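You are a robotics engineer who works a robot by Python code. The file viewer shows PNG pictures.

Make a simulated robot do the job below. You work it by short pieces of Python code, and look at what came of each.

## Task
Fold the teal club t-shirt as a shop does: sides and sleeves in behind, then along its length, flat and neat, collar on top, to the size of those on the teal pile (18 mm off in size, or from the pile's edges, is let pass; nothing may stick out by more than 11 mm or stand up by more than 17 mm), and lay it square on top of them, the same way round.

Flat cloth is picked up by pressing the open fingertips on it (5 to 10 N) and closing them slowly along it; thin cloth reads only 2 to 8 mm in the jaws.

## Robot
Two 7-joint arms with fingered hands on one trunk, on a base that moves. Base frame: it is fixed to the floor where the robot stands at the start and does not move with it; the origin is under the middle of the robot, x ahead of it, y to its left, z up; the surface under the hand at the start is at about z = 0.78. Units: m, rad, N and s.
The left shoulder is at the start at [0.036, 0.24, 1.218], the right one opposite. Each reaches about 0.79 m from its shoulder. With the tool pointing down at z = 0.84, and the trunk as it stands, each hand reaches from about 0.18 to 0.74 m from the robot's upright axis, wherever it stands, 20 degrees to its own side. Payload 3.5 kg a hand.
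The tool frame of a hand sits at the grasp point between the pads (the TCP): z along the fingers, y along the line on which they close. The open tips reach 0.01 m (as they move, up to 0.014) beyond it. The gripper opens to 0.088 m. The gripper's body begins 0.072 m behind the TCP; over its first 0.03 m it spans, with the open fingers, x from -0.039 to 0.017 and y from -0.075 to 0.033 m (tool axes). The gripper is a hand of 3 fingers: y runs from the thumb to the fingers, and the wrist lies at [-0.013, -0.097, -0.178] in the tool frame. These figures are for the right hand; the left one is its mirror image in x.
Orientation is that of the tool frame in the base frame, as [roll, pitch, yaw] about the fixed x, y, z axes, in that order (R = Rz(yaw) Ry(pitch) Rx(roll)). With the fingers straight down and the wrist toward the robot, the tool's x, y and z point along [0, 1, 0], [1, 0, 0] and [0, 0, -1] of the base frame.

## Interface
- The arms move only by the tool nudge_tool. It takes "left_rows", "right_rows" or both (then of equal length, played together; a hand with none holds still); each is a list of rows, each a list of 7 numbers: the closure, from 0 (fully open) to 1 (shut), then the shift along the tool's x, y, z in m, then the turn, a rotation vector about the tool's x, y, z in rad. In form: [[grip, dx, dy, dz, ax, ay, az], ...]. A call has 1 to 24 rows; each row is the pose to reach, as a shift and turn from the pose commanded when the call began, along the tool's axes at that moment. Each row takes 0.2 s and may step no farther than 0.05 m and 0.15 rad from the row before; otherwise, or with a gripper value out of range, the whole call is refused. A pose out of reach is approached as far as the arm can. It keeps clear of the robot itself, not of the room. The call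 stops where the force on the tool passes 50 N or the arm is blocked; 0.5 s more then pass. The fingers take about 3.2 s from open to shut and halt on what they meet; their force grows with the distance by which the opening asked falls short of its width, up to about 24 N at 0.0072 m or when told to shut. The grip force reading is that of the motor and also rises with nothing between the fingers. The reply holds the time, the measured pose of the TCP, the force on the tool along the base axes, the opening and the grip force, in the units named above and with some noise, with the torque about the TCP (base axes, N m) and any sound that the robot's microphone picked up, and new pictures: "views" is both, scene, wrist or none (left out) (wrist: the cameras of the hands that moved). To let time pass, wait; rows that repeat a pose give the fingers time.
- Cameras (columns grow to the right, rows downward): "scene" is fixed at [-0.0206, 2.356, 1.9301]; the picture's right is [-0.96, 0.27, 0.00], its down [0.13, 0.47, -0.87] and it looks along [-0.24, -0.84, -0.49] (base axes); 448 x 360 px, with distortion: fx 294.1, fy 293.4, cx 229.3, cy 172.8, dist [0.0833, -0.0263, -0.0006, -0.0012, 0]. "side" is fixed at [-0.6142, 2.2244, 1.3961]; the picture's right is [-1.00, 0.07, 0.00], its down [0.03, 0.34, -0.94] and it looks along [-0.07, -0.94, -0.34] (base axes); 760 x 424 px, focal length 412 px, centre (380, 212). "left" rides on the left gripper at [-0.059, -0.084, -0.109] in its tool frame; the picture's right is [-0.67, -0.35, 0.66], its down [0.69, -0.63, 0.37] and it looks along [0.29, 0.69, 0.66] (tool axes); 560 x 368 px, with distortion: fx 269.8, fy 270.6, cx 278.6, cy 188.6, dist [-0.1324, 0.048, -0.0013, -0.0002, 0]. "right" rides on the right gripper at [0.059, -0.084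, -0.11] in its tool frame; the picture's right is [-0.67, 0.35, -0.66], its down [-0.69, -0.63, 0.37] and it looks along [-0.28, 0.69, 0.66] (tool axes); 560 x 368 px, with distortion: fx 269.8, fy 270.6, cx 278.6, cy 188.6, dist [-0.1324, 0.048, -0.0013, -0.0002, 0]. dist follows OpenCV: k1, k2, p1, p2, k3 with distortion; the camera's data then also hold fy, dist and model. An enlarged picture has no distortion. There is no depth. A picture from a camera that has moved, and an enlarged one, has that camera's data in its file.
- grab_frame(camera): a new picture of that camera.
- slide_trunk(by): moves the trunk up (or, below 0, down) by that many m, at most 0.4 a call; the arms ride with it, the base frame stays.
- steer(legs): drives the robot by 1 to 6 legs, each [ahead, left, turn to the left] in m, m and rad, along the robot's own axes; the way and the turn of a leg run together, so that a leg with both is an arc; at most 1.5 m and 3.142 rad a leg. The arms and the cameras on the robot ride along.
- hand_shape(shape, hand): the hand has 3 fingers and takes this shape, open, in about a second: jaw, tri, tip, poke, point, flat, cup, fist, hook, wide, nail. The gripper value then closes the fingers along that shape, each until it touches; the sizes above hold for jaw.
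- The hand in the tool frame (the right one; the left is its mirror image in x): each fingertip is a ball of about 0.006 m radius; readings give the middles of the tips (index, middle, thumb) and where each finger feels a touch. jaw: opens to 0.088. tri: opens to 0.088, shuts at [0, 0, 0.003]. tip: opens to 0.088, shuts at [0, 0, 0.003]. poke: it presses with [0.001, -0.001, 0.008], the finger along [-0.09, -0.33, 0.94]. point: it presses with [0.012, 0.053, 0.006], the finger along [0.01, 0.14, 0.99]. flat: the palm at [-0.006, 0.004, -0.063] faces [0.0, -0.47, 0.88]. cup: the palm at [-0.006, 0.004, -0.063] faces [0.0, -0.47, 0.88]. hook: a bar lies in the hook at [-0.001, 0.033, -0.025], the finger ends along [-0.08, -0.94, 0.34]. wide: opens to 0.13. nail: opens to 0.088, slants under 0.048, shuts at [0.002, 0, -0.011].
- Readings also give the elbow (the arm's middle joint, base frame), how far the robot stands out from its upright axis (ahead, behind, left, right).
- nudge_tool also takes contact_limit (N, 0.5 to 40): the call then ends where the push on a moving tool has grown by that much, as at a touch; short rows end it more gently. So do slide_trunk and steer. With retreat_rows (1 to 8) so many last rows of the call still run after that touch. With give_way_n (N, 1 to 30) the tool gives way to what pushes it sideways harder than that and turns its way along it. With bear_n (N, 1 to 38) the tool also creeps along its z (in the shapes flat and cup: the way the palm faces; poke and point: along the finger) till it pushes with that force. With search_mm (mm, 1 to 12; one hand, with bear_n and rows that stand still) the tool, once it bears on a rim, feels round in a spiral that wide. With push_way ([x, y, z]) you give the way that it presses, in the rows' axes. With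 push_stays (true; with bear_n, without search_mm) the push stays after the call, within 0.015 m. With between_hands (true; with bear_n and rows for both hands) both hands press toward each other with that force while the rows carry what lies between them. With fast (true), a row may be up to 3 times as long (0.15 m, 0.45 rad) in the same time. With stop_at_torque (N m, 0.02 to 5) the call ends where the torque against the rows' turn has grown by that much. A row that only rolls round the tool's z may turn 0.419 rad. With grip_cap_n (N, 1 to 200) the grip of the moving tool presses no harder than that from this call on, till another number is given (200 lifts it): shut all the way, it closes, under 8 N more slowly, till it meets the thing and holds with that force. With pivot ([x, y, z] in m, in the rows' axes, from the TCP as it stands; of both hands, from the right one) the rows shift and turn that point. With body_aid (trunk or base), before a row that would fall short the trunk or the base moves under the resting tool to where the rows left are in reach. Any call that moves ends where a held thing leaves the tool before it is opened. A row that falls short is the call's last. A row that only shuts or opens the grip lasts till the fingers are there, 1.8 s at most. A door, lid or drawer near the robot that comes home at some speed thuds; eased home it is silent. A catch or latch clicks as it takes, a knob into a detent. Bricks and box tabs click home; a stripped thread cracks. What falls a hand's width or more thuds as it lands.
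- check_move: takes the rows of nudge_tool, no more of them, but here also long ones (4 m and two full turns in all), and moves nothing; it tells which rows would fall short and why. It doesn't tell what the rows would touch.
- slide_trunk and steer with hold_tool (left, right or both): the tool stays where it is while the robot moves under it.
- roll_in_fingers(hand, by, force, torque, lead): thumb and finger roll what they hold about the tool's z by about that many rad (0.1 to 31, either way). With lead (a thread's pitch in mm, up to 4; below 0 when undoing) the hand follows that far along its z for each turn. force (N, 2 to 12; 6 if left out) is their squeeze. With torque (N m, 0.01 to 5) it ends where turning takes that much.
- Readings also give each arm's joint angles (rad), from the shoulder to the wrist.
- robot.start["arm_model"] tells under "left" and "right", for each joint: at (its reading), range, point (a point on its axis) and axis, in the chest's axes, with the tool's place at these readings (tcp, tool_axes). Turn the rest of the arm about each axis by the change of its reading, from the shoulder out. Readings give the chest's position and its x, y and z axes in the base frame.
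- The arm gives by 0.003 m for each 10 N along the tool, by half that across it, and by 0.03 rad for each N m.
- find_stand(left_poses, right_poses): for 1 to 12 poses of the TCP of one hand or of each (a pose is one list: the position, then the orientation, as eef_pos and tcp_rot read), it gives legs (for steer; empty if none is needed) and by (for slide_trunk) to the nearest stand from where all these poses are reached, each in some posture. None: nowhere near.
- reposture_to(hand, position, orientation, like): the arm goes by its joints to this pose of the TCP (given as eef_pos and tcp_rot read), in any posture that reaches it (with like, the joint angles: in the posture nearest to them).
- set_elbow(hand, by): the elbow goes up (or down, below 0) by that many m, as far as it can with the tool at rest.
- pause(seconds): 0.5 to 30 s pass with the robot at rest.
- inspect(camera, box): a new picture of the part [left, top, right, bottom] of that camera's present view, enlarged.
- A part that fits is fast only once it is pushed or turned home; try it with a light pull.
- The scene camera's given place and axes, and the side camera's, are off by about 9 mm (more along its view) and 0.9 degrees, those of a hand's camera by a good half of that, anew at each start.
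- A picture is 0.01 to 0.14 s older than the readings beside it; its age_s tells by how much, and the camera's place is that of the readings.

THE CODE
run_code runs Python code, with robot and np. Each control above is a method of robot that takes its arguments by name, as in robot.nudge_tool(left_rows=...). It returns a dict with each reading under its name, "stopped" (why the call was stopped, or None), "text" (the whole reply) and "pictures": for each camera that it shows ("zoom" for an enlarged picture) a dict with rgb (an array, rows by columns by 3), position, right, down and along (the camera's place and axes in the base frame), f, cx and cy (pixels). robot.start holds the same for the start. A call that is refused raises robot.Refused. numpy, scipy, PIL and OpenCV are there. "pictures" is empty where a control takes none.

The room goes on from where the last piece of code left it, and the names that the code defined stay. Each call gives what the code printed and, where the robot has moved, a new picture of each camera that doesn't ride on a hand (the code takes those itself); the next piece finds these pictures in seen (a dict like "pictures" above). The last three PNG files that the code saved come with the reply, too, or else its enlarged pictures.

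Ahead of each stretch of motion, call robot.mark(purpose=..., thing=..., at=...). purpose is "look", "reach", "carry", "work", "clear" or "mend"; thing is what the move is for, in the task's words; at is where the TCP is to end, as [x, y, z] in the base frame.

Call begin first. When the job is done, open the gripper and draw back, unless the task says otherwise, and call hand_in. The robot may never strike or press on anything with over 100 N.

Request:
begin()

```text
The code runs in /workdir/runs/start0.
time_s: 0.0
left_eef_pos: [0.4323, 0.3459, 1.0251]
left_tcp_rot: [3.142, 0.002, 1.571]
left_ft_force: [0.0, 0.0, 0.0]
left_torque: [0.0, 0.0, 0.0]
left_finger_gap: 0.0877
left_finger_force: 0.1
left_shape: jaw
left_fingertips: [[-0.0049, 0.0487, 0.002], [0.0094, 0.0496, 0.0025], [0.0004, -0.0504, 0.0012]]
left_joint angles: [0.281, 1.129, -0.01, 2.197, 1.464, -1.763, 1.187]
left_elbow: [0.112, 0.5079, 1.099]
right_eef_pos: [0.5132, -0.0877, 1.1047]
right_tcp_rot: [3.142, 0.0, 1.571]
right_ft_force: [0.0, 0.0, 0.0]
right_torque: [0.0, 0.0, 0.0]
right_finger_gap: 0.0877
right_finger_force: 0.0
right_shape: jaw
right_fingertips: [[0.0051, 0.0495, 0.0019], [-0.0095, 0.0499, 0.0025], [-0.0007, -0.0503, 0.0016]]
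right_joint angles: [0.948, -0.244, 0.084, 1.871, 0.831, -2.749, 1.255]
right_elbow: [0.262, -0.129, 1.042]
trunk travel left (down, up): [-0.295, 0.16]
robot x, y, heading: [-0.0016, 0.0013, -0.0]
stands out: [0.58, 0.23, 0.59, 0.32]
chest position: [-0.0064, 0.0019, 1.2194]
chest axes: [[0.9975, -0.0001, -0.0713], [0.0, 1.0, -0.0015], [0.0713, 0.0015, 0.9975]]
at 0 s; pictures: scene, side
```

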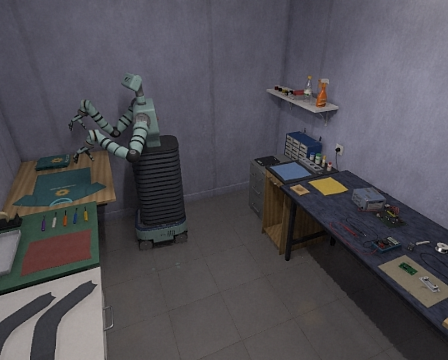

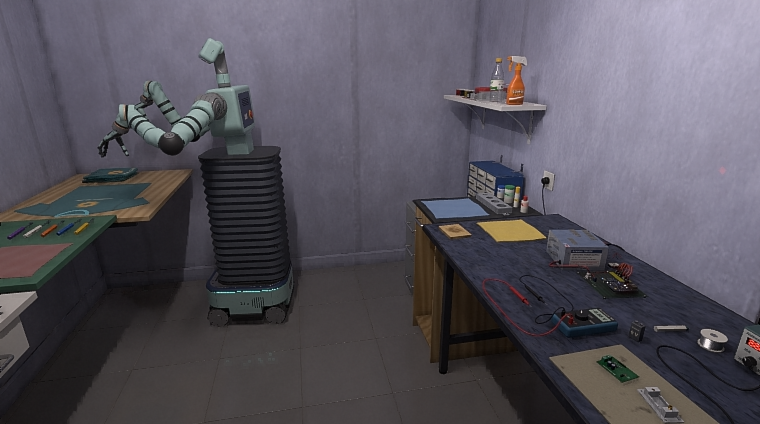

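```python
from PIL import Image
import cv2
def sv(p,name,scale=1):
    im=Image.fromarray(p['rgb'])
    if scale!=1: im=im.resize((int(im.width*scale),int(im.height*scale)),Image.LANCZOS)
    im.save(name)
print({k:(v if k not in('pictures','arm_model') else None) for k,v in robot.start.items()})
z1=robot.inspect(camera='scene',box=[0,135,125,235]); 
print({k:v for k,v in z1['pictures']['zoom'].items() if k!='rgb'}, z1['pictures']['zoom']['rgb'].shape)
sv(z1['pictures']['zoom'],'z1.png')
l=robot.grab_frame(camera='left'); r=robot.grab_frame(camera='right')
sv(l['pictures']['left'],'l.png',2); sv(r['pictures']['right'],'r.png',2)
print({k:v for k,v in l['pictures']['left'].items() if k!='rgb'})
```

```text
{'stopped': None, 'text': 'time_s: 0.0\nleft_eef_pos: [0.4323, 0.3459, 1.0251]\nleft_tcp_rot: [3.142, 0.002, 1.571]\nleft_ft_force: [0.0, 0.0, 0.0]\nleft_torque: [0.0, 0.0, 0.0]\nleft_finger_gap: 0.0877\nleft_finger_force: 0.1\nleft_shape: jaw\nleft_fingertips: [[-0.0049, 0.0487, 0.002], [0.0094, 0.0496, 0.0025], [0.0004, -0.0504, 0.0012]]\nleft_joint angles: [0.281, 1.129, -0.01, 2.197, 1.464, -1.763, 1.187]\nleft_elbow: [0.112, 0.5079, 1.099]\nright_eef_pos: [0.5132, -0.0877, 1.1047]\nright_tcp_rot: [3.142, 0.0, 1.571]\nright_ft_force: [0.0, 0.0, 0.0]\nright_torque: [0.0, 0.0, 0.0]\nright_finger_gap: 0.0877\nright_finger_force: 0.0\nright_shape: jaw\nright_fingertips: [[0.0051, 0.0495, 0.0019], [-0.0095, 0.0499, 0.0025], [-0.0007, -0.0503, 0.0016]]\nright_joint angles: [0.948, -0.244, 0.084, 1.871, 0.831, -2.749, 1.255]\nright_elbow: [0.262, -0.129, 1.042]\ntrunk travel left (down, up): [-0.295, 0.16]\nrobot x, y, heading: [-0.0016, 0.0013, -0.0]\nstands out: [0.58, 0.23, 0.59, 0.32]\nchest position: [-0.0064, 0.0019, 1.2194]\nchest axes: [[0.9975, -0.0001, -0.0713],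 [0.0, 1.0, -0.0015], [0.0713, 0.0015, 0.9975]]', 'time_s': 0.0, 'left_eef_pos': [0.4323, 0.3459, 1.0251], 'left_tcp_rot': [3.142, 0.002, 1.571], 'left_ft_force': [0.0, 0.0, 0.0], 'left_torque': [0.0, 0.0, 0.0], 'left_finger_gap': 0.0877, 'left_finger_force': 0.1, 'left_shape': 'jaw', 'left_fingertips': [[-0.0049, 0.0487, 0.002], [0.0094, 0.0496, 0.0025], [0.0004, -0.0504, 0.0012]], 'left_joint angles': [0.281, 1.129, -0.01, 2.197, 1.464, -1.763, 1.187], 'left_elbow': [0.112, 0.5079, 1.099], 'right_eef_pos': [0.5132, -0.0877, 1.1047], 'right_tcp_rot': [3.142, 0.0, 1.571], 'right_ft_force': [0.0, 0.0, 0.0], 'right_torque': [0.0, 0.0, 0.0], 'right_finger_gap': 0.0877, 'right_finger_force': 0.0, 'right_shape': 'jaw', 'right_fingertips': [[0.0051, 0.0495, 0.0019], [-0.0095, 0.0499, 0.0025], [-0.0007, -0.0503, 0.0016]], 'right_joint angles': [0.948, -0.244, 0.084, 1.871, 0.831, -2.749, 1.255], 'right_elbow': [0.262, -0.129, 1.042], 'trunk travel left (down, up)': [-0.295, 0.16], 'robot x, y, heading': [-0.0016, 0.0013, -0.0], 'stands out': [0.58, 0.23, 0.59, 0.32], 'chest position': [-0.0064, 0.0019, 1.2194], 'chest axes': [[0.9975, -0.0001, -0.0713], [0.0, 1.0, -0.0015], [0.0713, 0.0015, 0.9975]], 'pictures': None, 'arm_model': None}
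{'position': array([-0.0206,  2.356 ,  1.9301]), 'right': array([-0.962,  0.273,  0.   ]), 'down': array([ 0.133 ,  0.4688, -0.8732]), 'along': array([-0.2384, -0.8401, -0.4873]), 'f': 1064.8, 'cx': 808.7, 'cy': 135.4, 'age_s': 0.03} (358, 448, 3)
{'position': array([0.3487, 0.2865, 1.1352]), 'right': array([-0.348 , -0.6714, -0.6544]), 'down': array([-0.6282,  0.6851, -0.3689]), 'along': array([ 0.696 ,  0.2827, -0.6601]), 'f': 269.8, 'cx': 278.6, 'cy': 188.6, 'fy': 270.6, 'dist': array([-0.1324,  0.048 , -0.0013, -0.0002,  0.    ]), 'model': 'radial', 'age_s': 0.039}
at 0 s; pictures: z1.png, l.png, r.png
```

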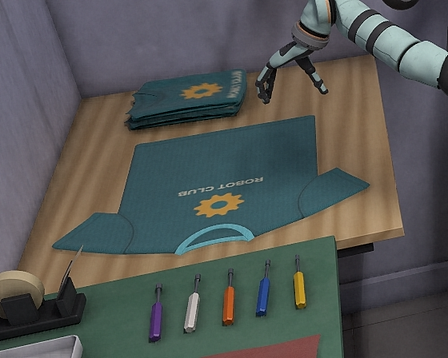

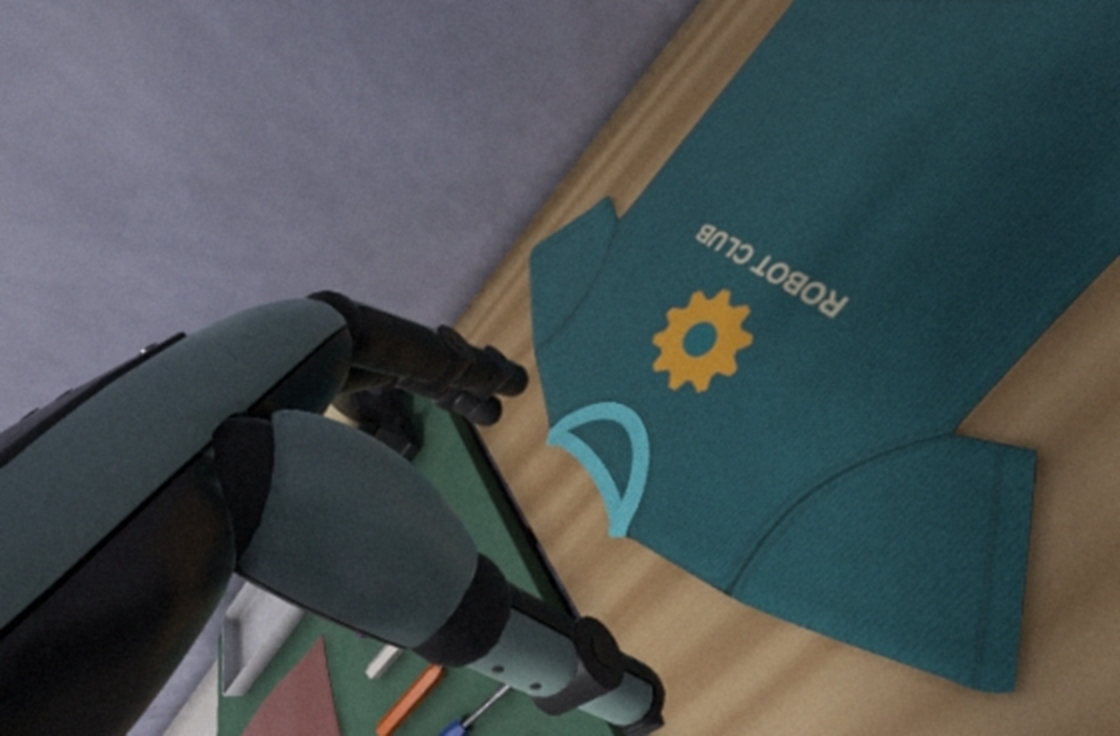

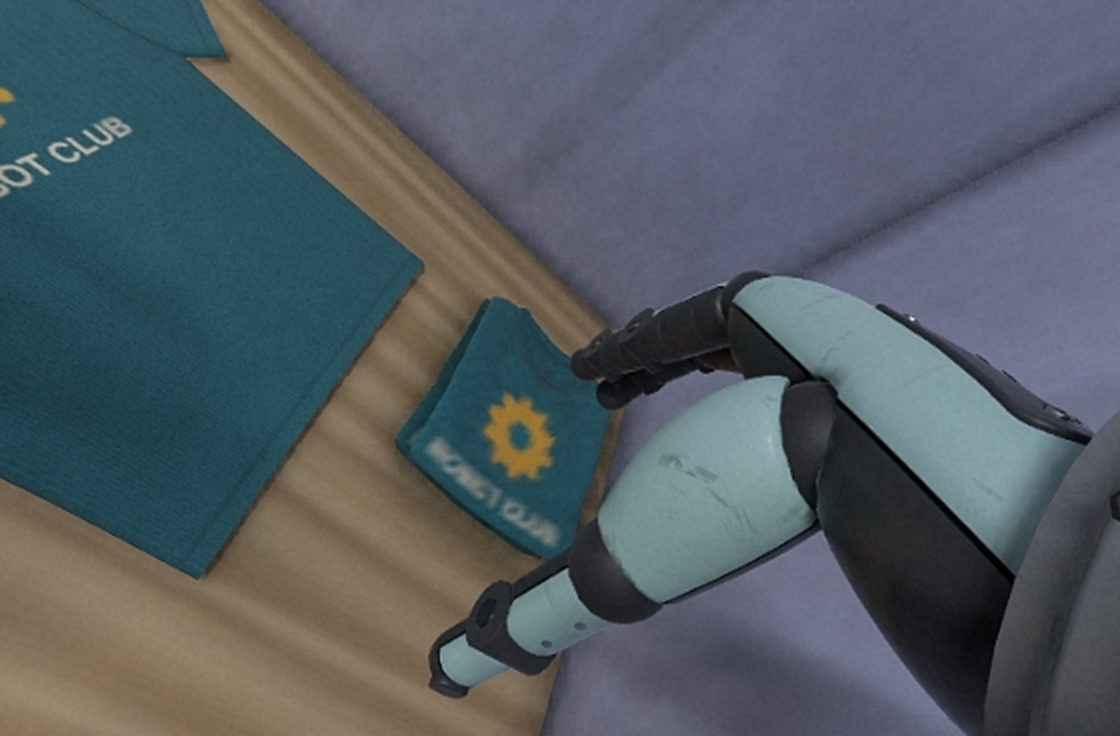

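```python
def proj(p,P):
    P=np.asarray(P,float); d=P-p['position']
    x=d@p['right']; y=d@p['down']; z=d@p['along']
    x=x/z; y=y/z
    if 'dist' in p and p['dist'] is not None:
        k1,k2,p1,p2,k3=p['dist']; r2=x*x+y*y
        rad=1+k1*r2+k2*r2**2+k3*r2**3
        x,y=x*rad+2*p1*x*y+p2*(r2+2*x*x), y*rad+p1*(r2+2*y*y)+2*p2*x*y
        bad=r2>2.5
    else: bad=np.zeros_like(z,bool)
    u=p['f']*x+p['cx']; v=p.get('fy',p['f'])*y+p['cy']
    u=np.where((z<=0)|bad,-1e4,u)
    return np.stack([u,v],-1)
def ray(p,uv):
    u,v=uv
    K=np.array([[p['f'],0,p['cx']],[0,p.get('fy',p['f']),p['cy']],[0,0,1.]])
    d=np.asarray(p['dist'],float) if p.get('dist') is not None else np.zeros(5)
    xy=cv2.undistortPointsIter(np.array([[[u,v]]],float),K,d,None,None,(3,100,1e-9))[0,0]
    r=p['along']+xy[0]*p['right']+xy[1]*p['down']
    return r/np.linalg.norm(r)
def onz(p,uv,z=0.78):
    r=ray(p,uv); return p['position']+r*(z-p['position'][2])/r[2]
def ortho(p,name=None,z=0.78,xr=(0.15,1.1),yr=(-0.65,0.6),res=0.001,grid=0.05,gain=1.0,pts=None):
    xs=np.arange(xr[1],xr[0],-res); ys=np.arange(yr[1],yr[0],-res)
    X,Y=np.meshgrid(xs,ys,indexing='ij')
    uv=proj(p,np.stack([X,Y,np.full_like(X,z)],-1)).astype(np.float32)
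    im=cv2.remap(p['rgb'],uv[...,0],uv[...,1],cv2.INTER_CUBIC)
    im=np.clip(im.astype(float)*gain,0,255).astype(np.uint8)
    if grid:
        ov=im.copy()
        for x in np.arange(np.ceil(xr[0]/grid)*grid,xr[1],grid):
            r=int(round((xr[1]-x)/res)); cv2.line(ov,(0,r),(im.shape[1],r),(255,255,255),1)
            cv2.putText(im,'%.2f'%x,(2,r-2),0,0.4,(255,255,0),1); cv2.putText(ov,'%.2f'%x,(2,r-2),0,0.4,(255,255,0),1)
        for y in np.arange(np.ceil(yr[0]/grid)*grid,yr[1],grid):
            c=int(round((yr[1]-y)/res)); cv2.line(ov,(c,0),(c,im.shape[0]),(255,255,255),1)
            cv2.putText(im,'%.2f'%y,(c+1,12),0,0.4,(255,255,0),1); cv2.putText(ov,'%.2f'%y,(c+1,12),0,0.4,(255,255,0),1)
        im=cv2.addWeighted(im,0.75,ov,0.25,0)
    if pts is not None:
        for q in pts: cv2.circle(im,(int(round((yr[1]-q[1])/res)),int(round((xr[1]-q[0])/res))),3,(255,0,0),-1)
    if name: Image.fromarray(im).save(name)
    return im
L0=l['pictures']['left']; R0=r['pictures']['right']; Z0=z1['pictures']['zoom']
ortho(L0,'ol.png',gain=1.5);ortho(R0,'or.png',gain=1.3);ortho(Z0,'oz.png',gain=1.3)
```

```text
at 0 s; pictures: ol.png, or.png, oz.png
```

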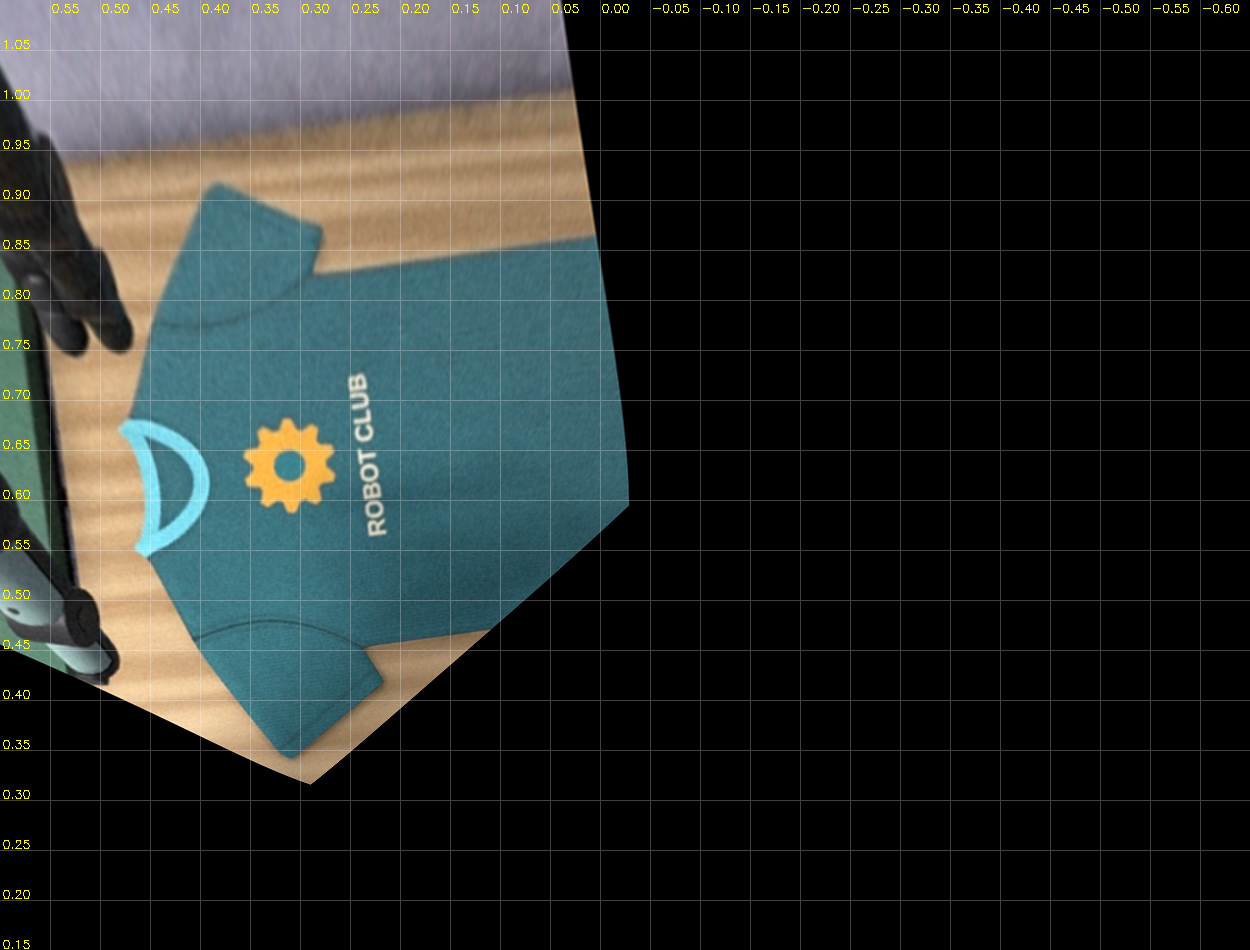

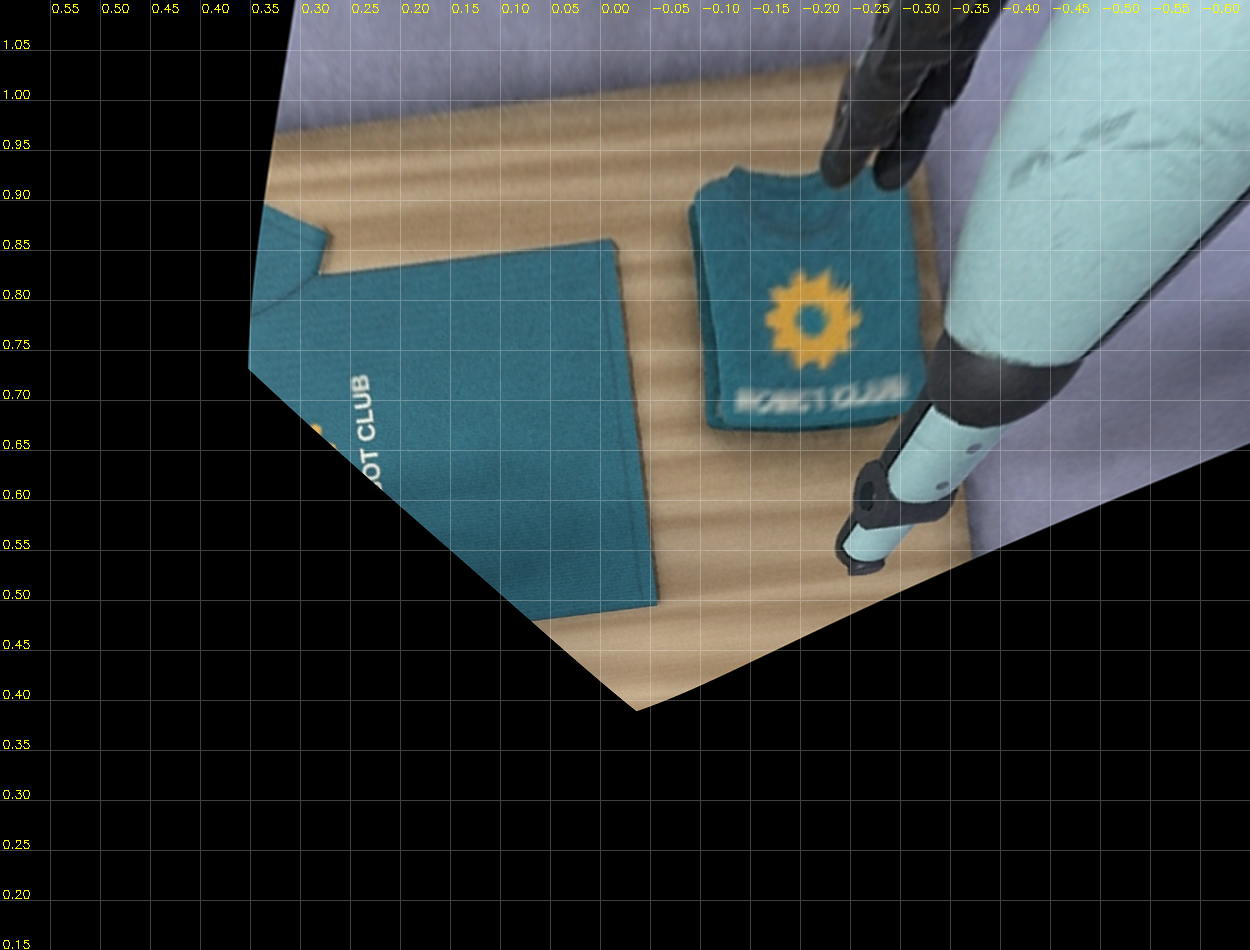

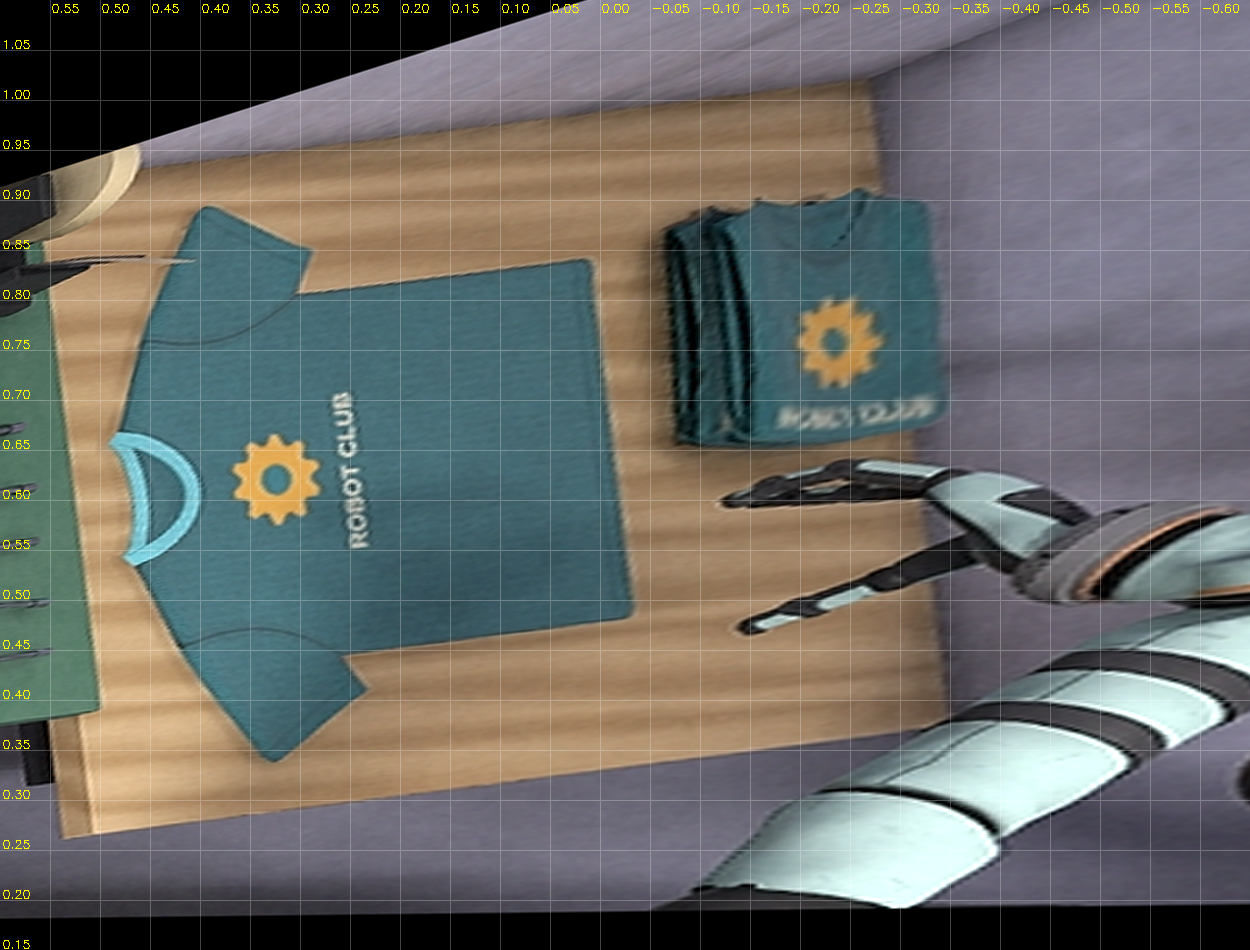

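```python
a=robot.inspect(camera='scene',box=[28,146,80,176])['pictures']['zoom']; sv(a,'a.png',2)
b=robot.inspect(camera='side',box=[75,155,145,195])['pictures']['zoom']; sv(b,'b.png',1.5)
c=robot.inspect(camera='right',box=[170,130,340,300])['pictures']['zoom']; sv(c,'c.png',2)
print(a['rgb'].shape,b['rgb'].shape,c['rgb'].shape)
import json
print(robot.start['arm_model'])
```

```text
(358, 448, 3) (424, 760, 3) (369, 560, 3)
{'left': {'at': [0.2803, 1.12905, -0.01012, 2.19667, 1.46363, -1.76191, 1.18595], 'range': [[-1.15192, 2.96706], [-0.40143, 2.56563], [-2.56563, 2.56563], [0.03491, 2.51327], [-2.86234, 2.86234], [-2.86234, 2.86234], [-3.00197, 3.00197]], 'point': [[0.0371, 0.1711, 0.0013], [0.0426, 0.2383, 0.0022], [0.0596, 0.3193, -0.034], [0.127, 0.5059, -0.111], [0.2089, 0.4709, -0.0755], [0.3392, 0.3552, 0.0107], [0.3754, 0.3552, -0.0307]], 'axis': [[0.0008, -0.9549, -0.297], [0.9604, -0.0821, 0.2663], [-0.1877, -0.8968, 0.4006], [0.1962, -0.4338, -0.8794], [-0.67, 0.5955, -0.4432], [-0.9334, -0.3245, -0.1534], [-0.6591, -0.001, 0.752]], 'slides': [False, False, False, False, False, False, False], 'tcp': [0.4489, 0.3427, -0.1595], 'tool_axes': [[0.0003, 1.0, 0.0017], [0.9973, -0.0004, 0.0738], [0.0738, 0.0017, -0.9973]]}, 'right': {'at': [0.94702, -0.24487, 0.08378, 1.87117, 0.83043, -2.74977, 1.25419], 'range': [[-1.15192, 2.96706], [-0.40143, 2.56563], [-2.56563, 2.56563], [0.03491, 2.51327], [-2.86234, 2.86234], [-2.86234, 2.86234], [-3.00197, 3.00197]], 'point': [[0.0372, -0.1749, 0.0008], [0.0533, -0.2398, 0.0086], [0.1162, -0.2084, -0.0481], [0.2806, -0.1302, -0.1583], [0.34, -0.1145, -0.0846], [0.4143, -0.1044, 0.0948], [0.4505, -0.1043, 0.0533]], 'axis': [[-0.0006, -0.9558, 0.294], [-0.5823, -0.2387, -0.7772], [0.6956, 0.3486, -0.6282], [0.3707, -0.9232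, -0.1018], [0.3821, 0.0517, 0.9227], [0.9488, -0.2699, 0.1643], [0.6583, 0.0028, -0.7528]], 'slides': [False, False, False, False, False, False, False], 'tcp': [0.5238, -0.0911, -0.0755], 'tool_axes': [[-0.0002, 1.0, 0.0035], [0.9974, 0.0, 0.0727], [0.0727, 0.0035, -0.9973]]}}
at 0 s; pictures: a.png, b.png, c.png
```

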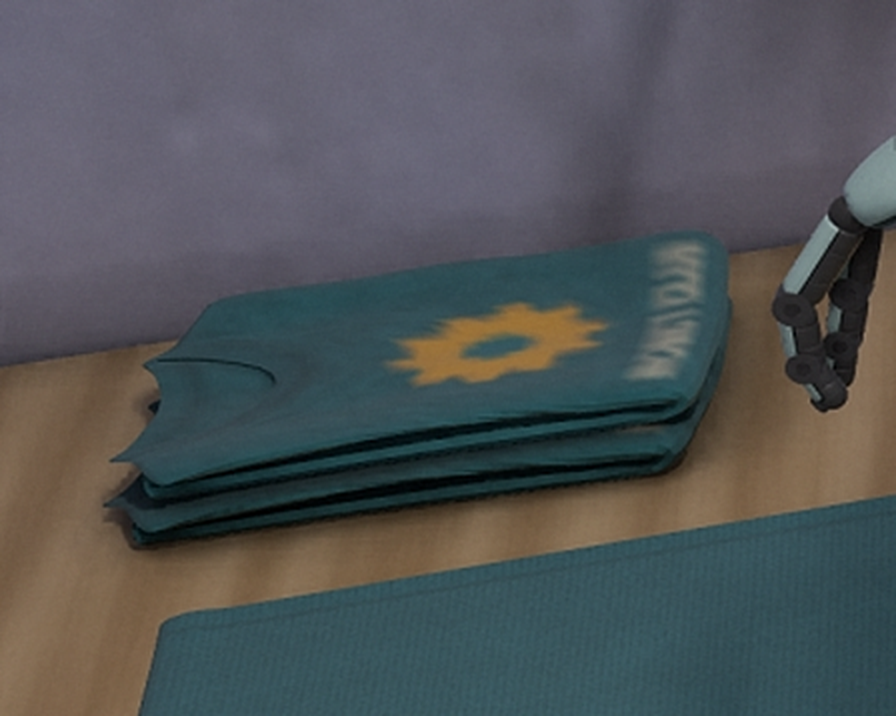

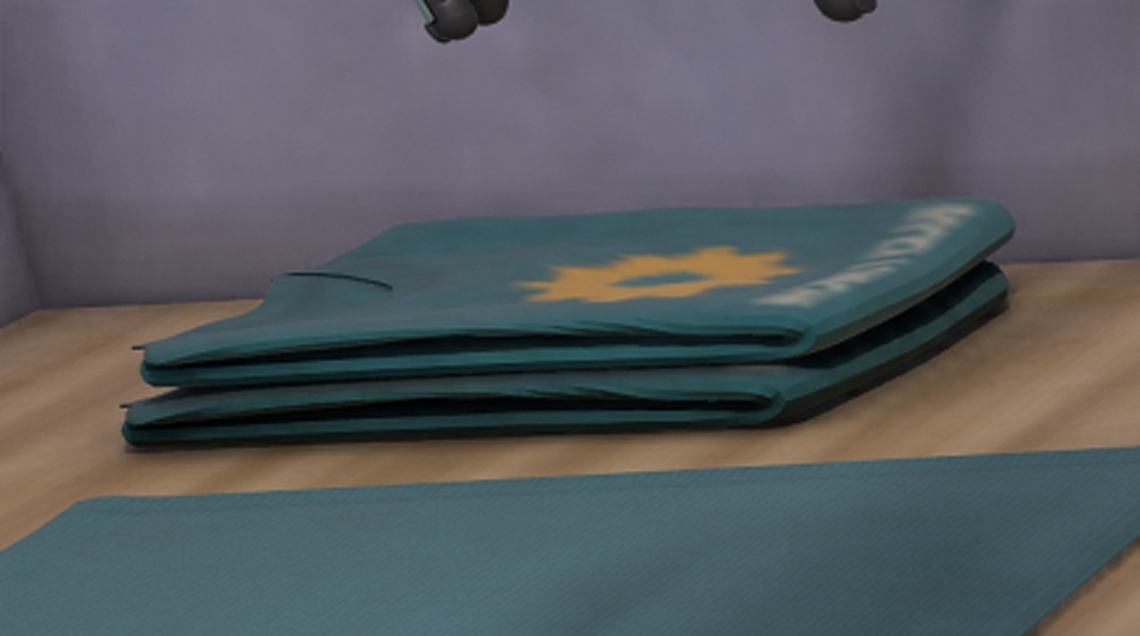

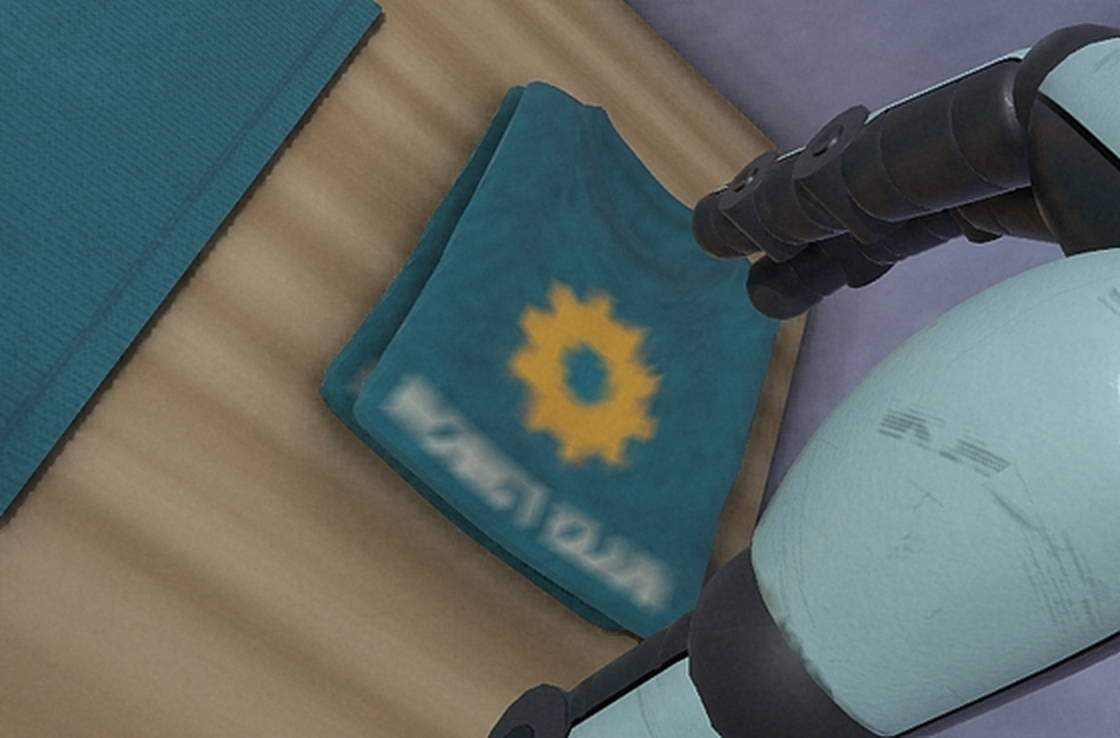

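```python
d=robot.inspect(camera='left',box=[250,180,370,290])['pictures']['zoom']; sv(d,'a.png',2)
e=robot.inspect(camera='right',box=[60,220,170,300])['pictures']['zoom']; sv(e,'b.png',2)
f=robot.inspect(camera='side',box=[0,160,200,270])['pictures']['zoom']; sv(f,'c.png',1.6)
```

```text
at 0 s; pictures: a.png, b.png, c.png
```

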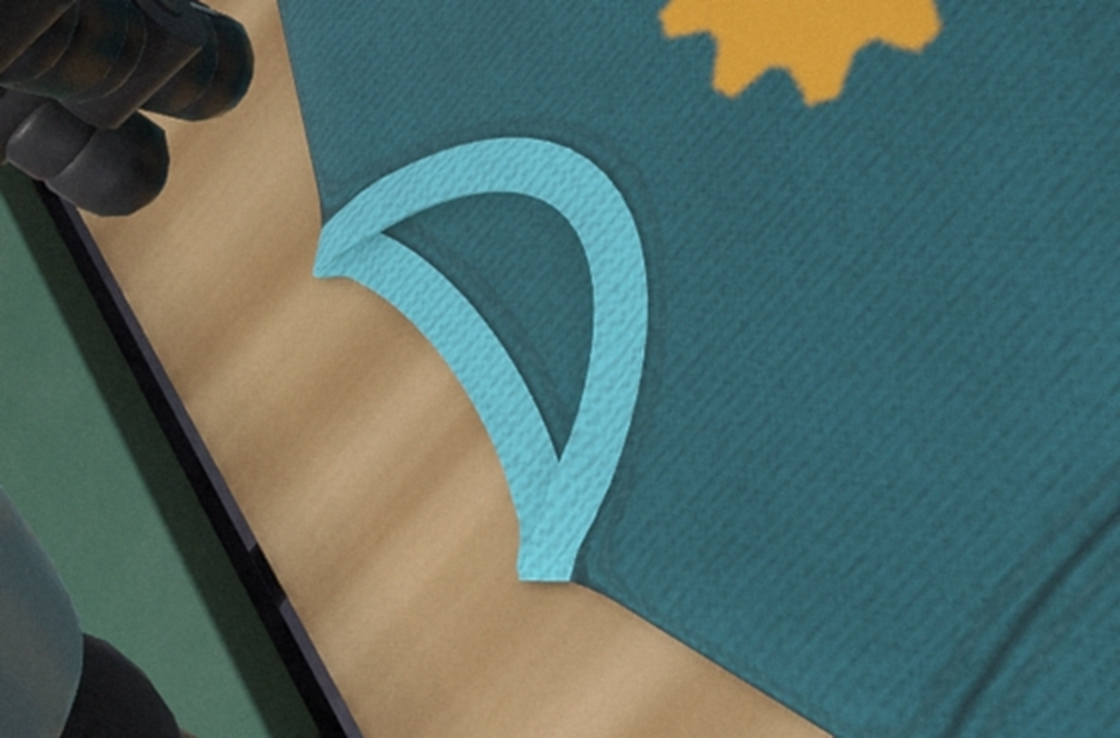

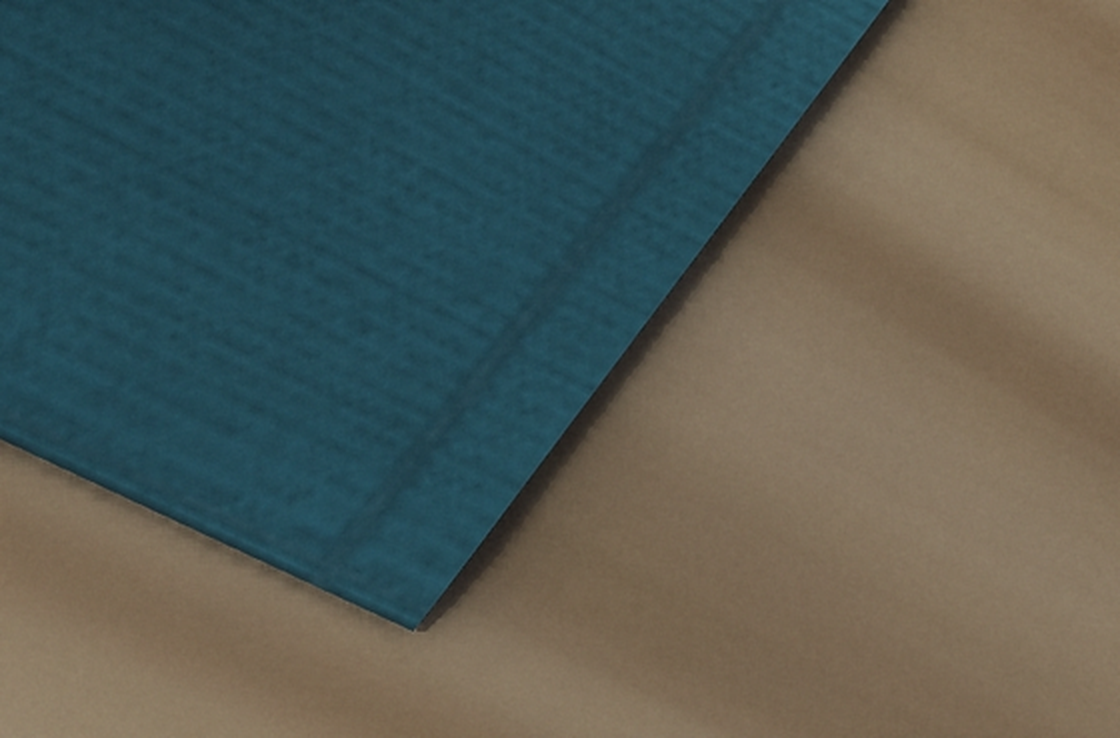

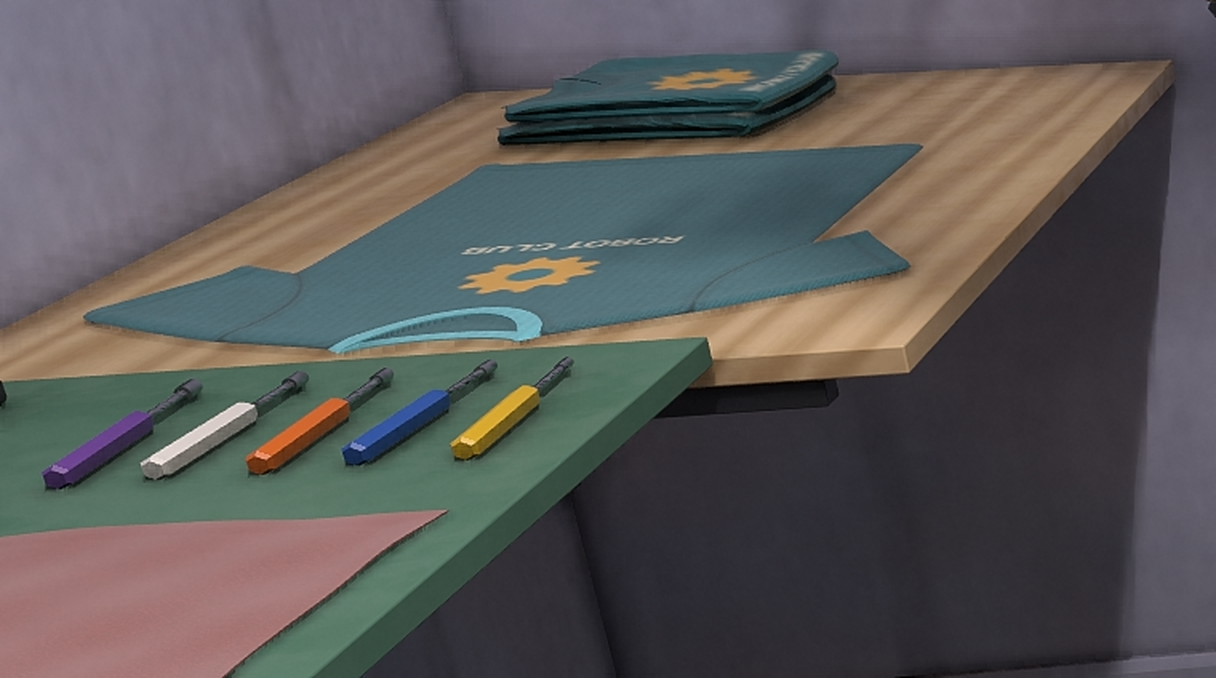

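```python
import time
TH=np.radians(7.0)
RT=np.array([[np.cos(TH),-np.sin(TH),0],[np.sin(TH),np.cos(TH),0],[0,0,1]])
def T2B(p): return np.asarray(p,float)@RT.T
def B2T(p): return np.asarray(p,float)@RT
def orthoT(p,name=None,z=0.78,ur=(0.3,1.05),vr=(-0.5,0.5),res=0.001,grid=0.05,gain=1.3,pts=None,lines=None):
    q=dict(p)
    for k in('position','right','down','along'): q[k]=B2T(p[k])
    im=ortho(q,None,z,ur,vr,res,grid,gain,pts)
    if lines is not None:
        for ln in lines:
            pp=np.array([[(vr[1]-a[1])/res,(ur[1]-a[0])/res] for a in ln]).round().astype(np.int32)
            cv2.polylines(im,[pp],False,(255,60,60),1)
    if name: Image.fromarray(im).save(name)
    return im
iL=orthoT(L0,z=0.783,gain=1.5); iR=orthoT(R0,z=0.783)
m=(iR.sum(2)>200)&(np.arange(iR.shape[1])[None,:]>400)
im=np.where(m[...,None],iR,iL); Image.fromarray(im).save('a.png')
orthoT(c,'b.png',z=0.812,ur=(0.55,0.95),vr=(-0.48,-0.1),res=0.0005,grid=0.02)
orthoT(a,'c.png',z=0.812,ur=(0.55,0.95),vr=(-0.48,-0.1),res=0.0005,grid=0.02)
```

```text
at 0 s; pictures: a.png, b.png, c.png
```

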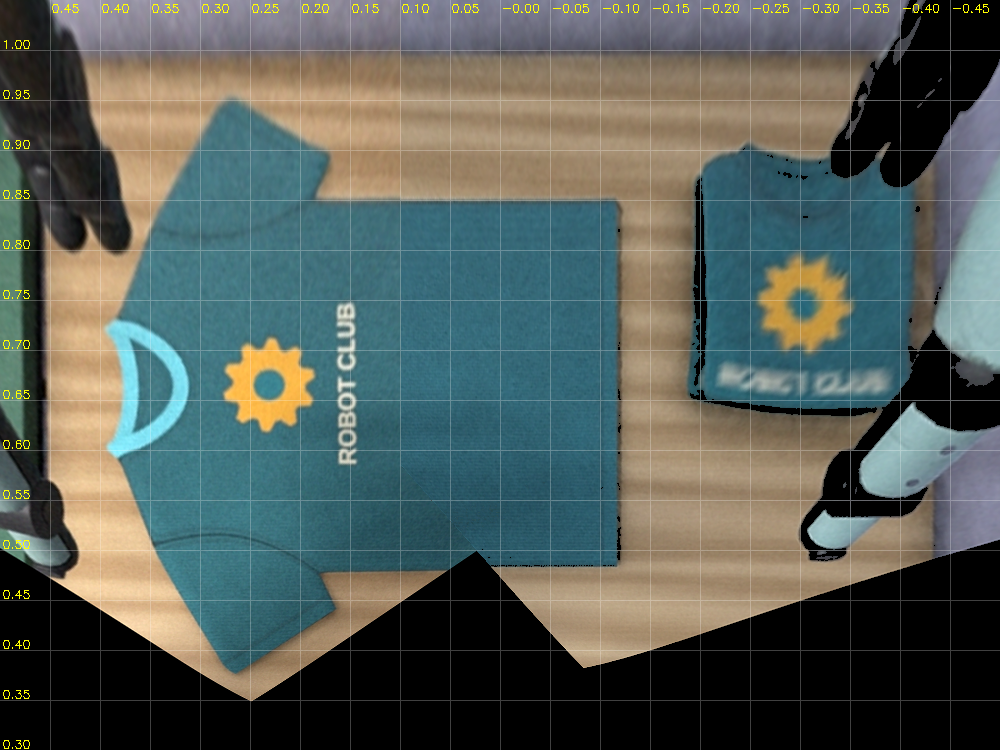

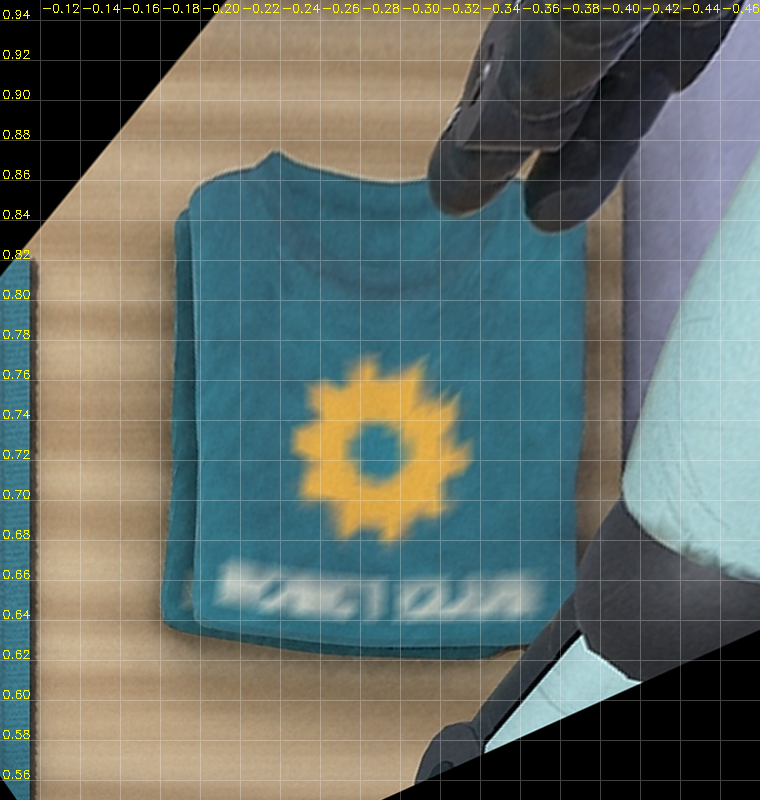

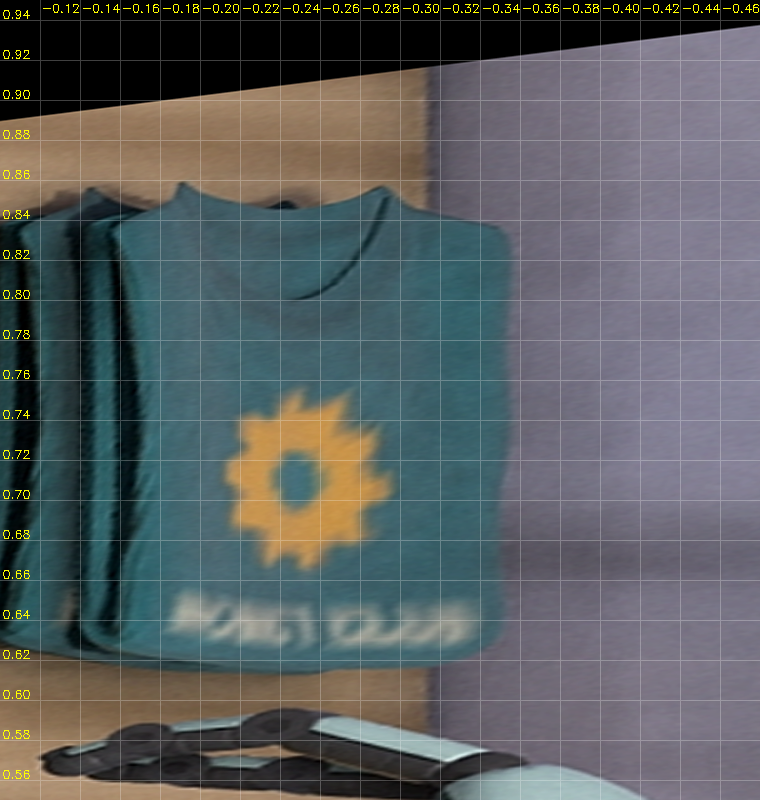

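```python
from scipy.spatial.transform import Rotation as Rot, Slerp
from scipy.optimize import least_squares
AM=robot.start['arm_model']
def fk(h,q):
    m=AM[h]; R=np.eye(3); t=np.zeros(3); pts=[]
    for i in range(7):
        p=np.array(m['point'][i]); ax=np.array(m['axis'][i]); ax=ax/np.linalg.norm(ax)
        pts.append(R@p+t)
        Ri=Rot.from_rotvec(ax*(q[i]-m['at'][i])).as_matrix()
        t=R@(p-Ri@p)+t; R=R@Ri
    return R@np.array(m['tcp'])+t, R@np.array(m['tool_axes']).T, np.array(pts)
S=robot.start
def chest(s): return np.array(s['chest position']), np.array(s['chest axes']).T
cp,cR=chest(S)
for h in('left','right'):
    p,R,pts=fk(h,S[h+'_joint angles']); print(cR@p+cp, S[h+'_eef_pos'], (pts@cR.T+cp).round(3))
RD=np.array([[0,1,0],[1,0,0],[0,0,-1.]]).T
def ori(yaw=0,pitch=0,roll=0,frame=None):
    # table frame: yaw about z; pitch>0: fingers point toward the tool's +y side (forward); roll>0: fingers point to tool's +x (left)
    R=Rot.from_euler('z',yaw,degrees=True).as_matrix()@Rot.from_euler('y',-pitch,degrees=True).as_matrix()@Rot.from_euler('x',roll,degrees=True).as_matrix()@RD
    return RT@R
def pose6(pT,R): return list(map(float,T2B(pT)))+list(map(float,Rot.from_matrix(R).as_euler('xyz')))
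print(ori(0,30)[:,2], ori(0,0,20)[:,2])
tests={
'grasp1':dict(left_poses=[pose6([0.39,0.255,0.79],ori())],right_poses=[pose6([0.485,-0.10,0.79],ori())]),
'high':dict(left_poses=[pose6([0.42,0.255,1.38],ori(0,50))],right_poses=[pose6([0.42,-0.10,1.28],ori(0,50))]),
'far':dict(left_poses=[pose6([0.78,0.255,0.97],ori(0,10))],right_poses=[pose6([0.78,-0.10,0.87],ori(0,10))]),
'pile':dict(left_poses=[pose6([0.63,-0.21,0.83],ori(0,40)),pose6([0.87,-0.21,1.08],ori(0,40))],right_poses=[pose6([0.63,-0.37,0.83],ori(0,40)),pose6([0.87,-0.37,1.08],ori(0,40))]),
'len':dict(left_poses=[pose6([0.75,0.37,0.79],ori(-90)),pose6([0.75,-0.1,0.79],ori(-90))],right_poses=[pose6([0.58,0.37,0.79],ori(90)),pose6([0.58,-0.1,0.79],ori(90))]),
'pick':dict(left_poses=[pose6([0.75,0.13,0.79],ori(-90))],right_poses=[pose6([0.58,0.13,0.79],ori(-90))]),
}
for k,v in tests.items():
    try: print(k, robot.find_stand(**v)['text'])
    except Exception as ex: print(k,ex)
```

```text
[0.43005355 0.34424347 1.0280572 ] [0.4323, 0.3459, 1.0251] [[0.031 0.173 1.218]
 [0.036 0.24  1.218]
 [0.051 0.321 1.181]
 [0.113 0.508 1.099]
 [0.197 0.473 1.129]
 [0.333 0.357 1.206]
 [0.366 0.357 1.162]]
[ 0.51096077 -0.08937134  1.10732509] [0.5132, -0.0877, 1.1047] [[ 0.031 -0.173  1.218]
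 [ 0.047 -0.238  1.225]
 [ 0.106 -0.207  1.164]
 [ 0.262 -0.129  1.042]
 [ 0.327 -0.113  1.111]
 [ 0.414 -0.103  1.285]
 [ 0.447 -0.102  1.241]]
[ 0.49627308  0.06093467 -0.8660254 ] [-0.04168177  0.33947078 -0.93969262]
grasp1 legs: []
by: 0.0
high legs: []
by: 0.0
far legs: [[0.15, 0.075, 0.0]]
by: -0.1
pile legs: [[0.225, 0.0, 0.0], [0.0, 0.0, -0.262]]
by: -0.2
len legs: None
by: None
pick legs: [[0.15, 0.15, 0.0]]
by: -0.2
at 0 s; pictures: scene, side
```

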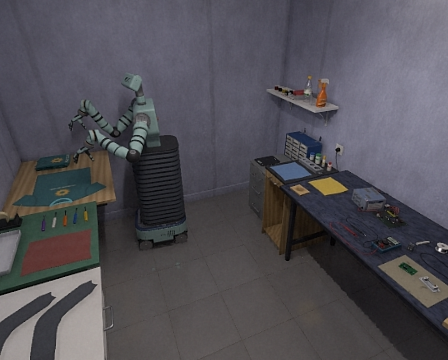

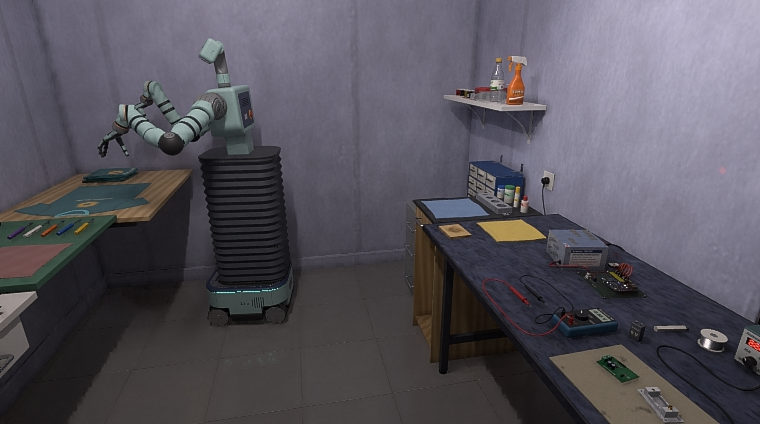

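```python
rs=robot.inspect(camera='side',box=[90,30,330,335])['pictures']['zoom']
rc=robot.inspect(camera='scene',box=[80,110,220,260])['pictures']['zoom']
def draw(p,polys,name,scale=2):
    im=cv2.resize(p['rgb'],None,fx=scale,fy=scale,interpolation=cv2.INTER_CUBIC)
    im=np.clip(im*1.6,0,255).astype(np.uint8)
    for pl in polys:
        uv=(proj(p,np.array(pl))+0.5)*scale-0.5
        cv2.polylines(im,[uv.round().astype(np.int32)],False,(255,255,0),1)
    Image.fromarray(im).save(name)
def box(hx,hy,z): return [[hx,hy,z],[hx,-hy,z],[-hx,-hy,z],[-hx,hy,z],[hx,hy,z]]
tb=[T2B(q) for q in [[0.333,0.457,0.78],[0.333,-0.436,0.78],[0.997,-0.436,0.78],[0.997,0.457,0.78],[0.333,0.457,0.78]]]
draw(rs,[box(0.23,0.23,0.0),box(0.23,0.23,0.2),box(0.2,0.2,0.95),tb],'a.png',2.5)
draw(rc,[box(0.23,0.23,0.0),box(0.23,0.23,0.2),box(0.2,0.2,0.95),tb],'b.png',2.5)
```

```text
at 0 s; pictures: a.png, b.png
```

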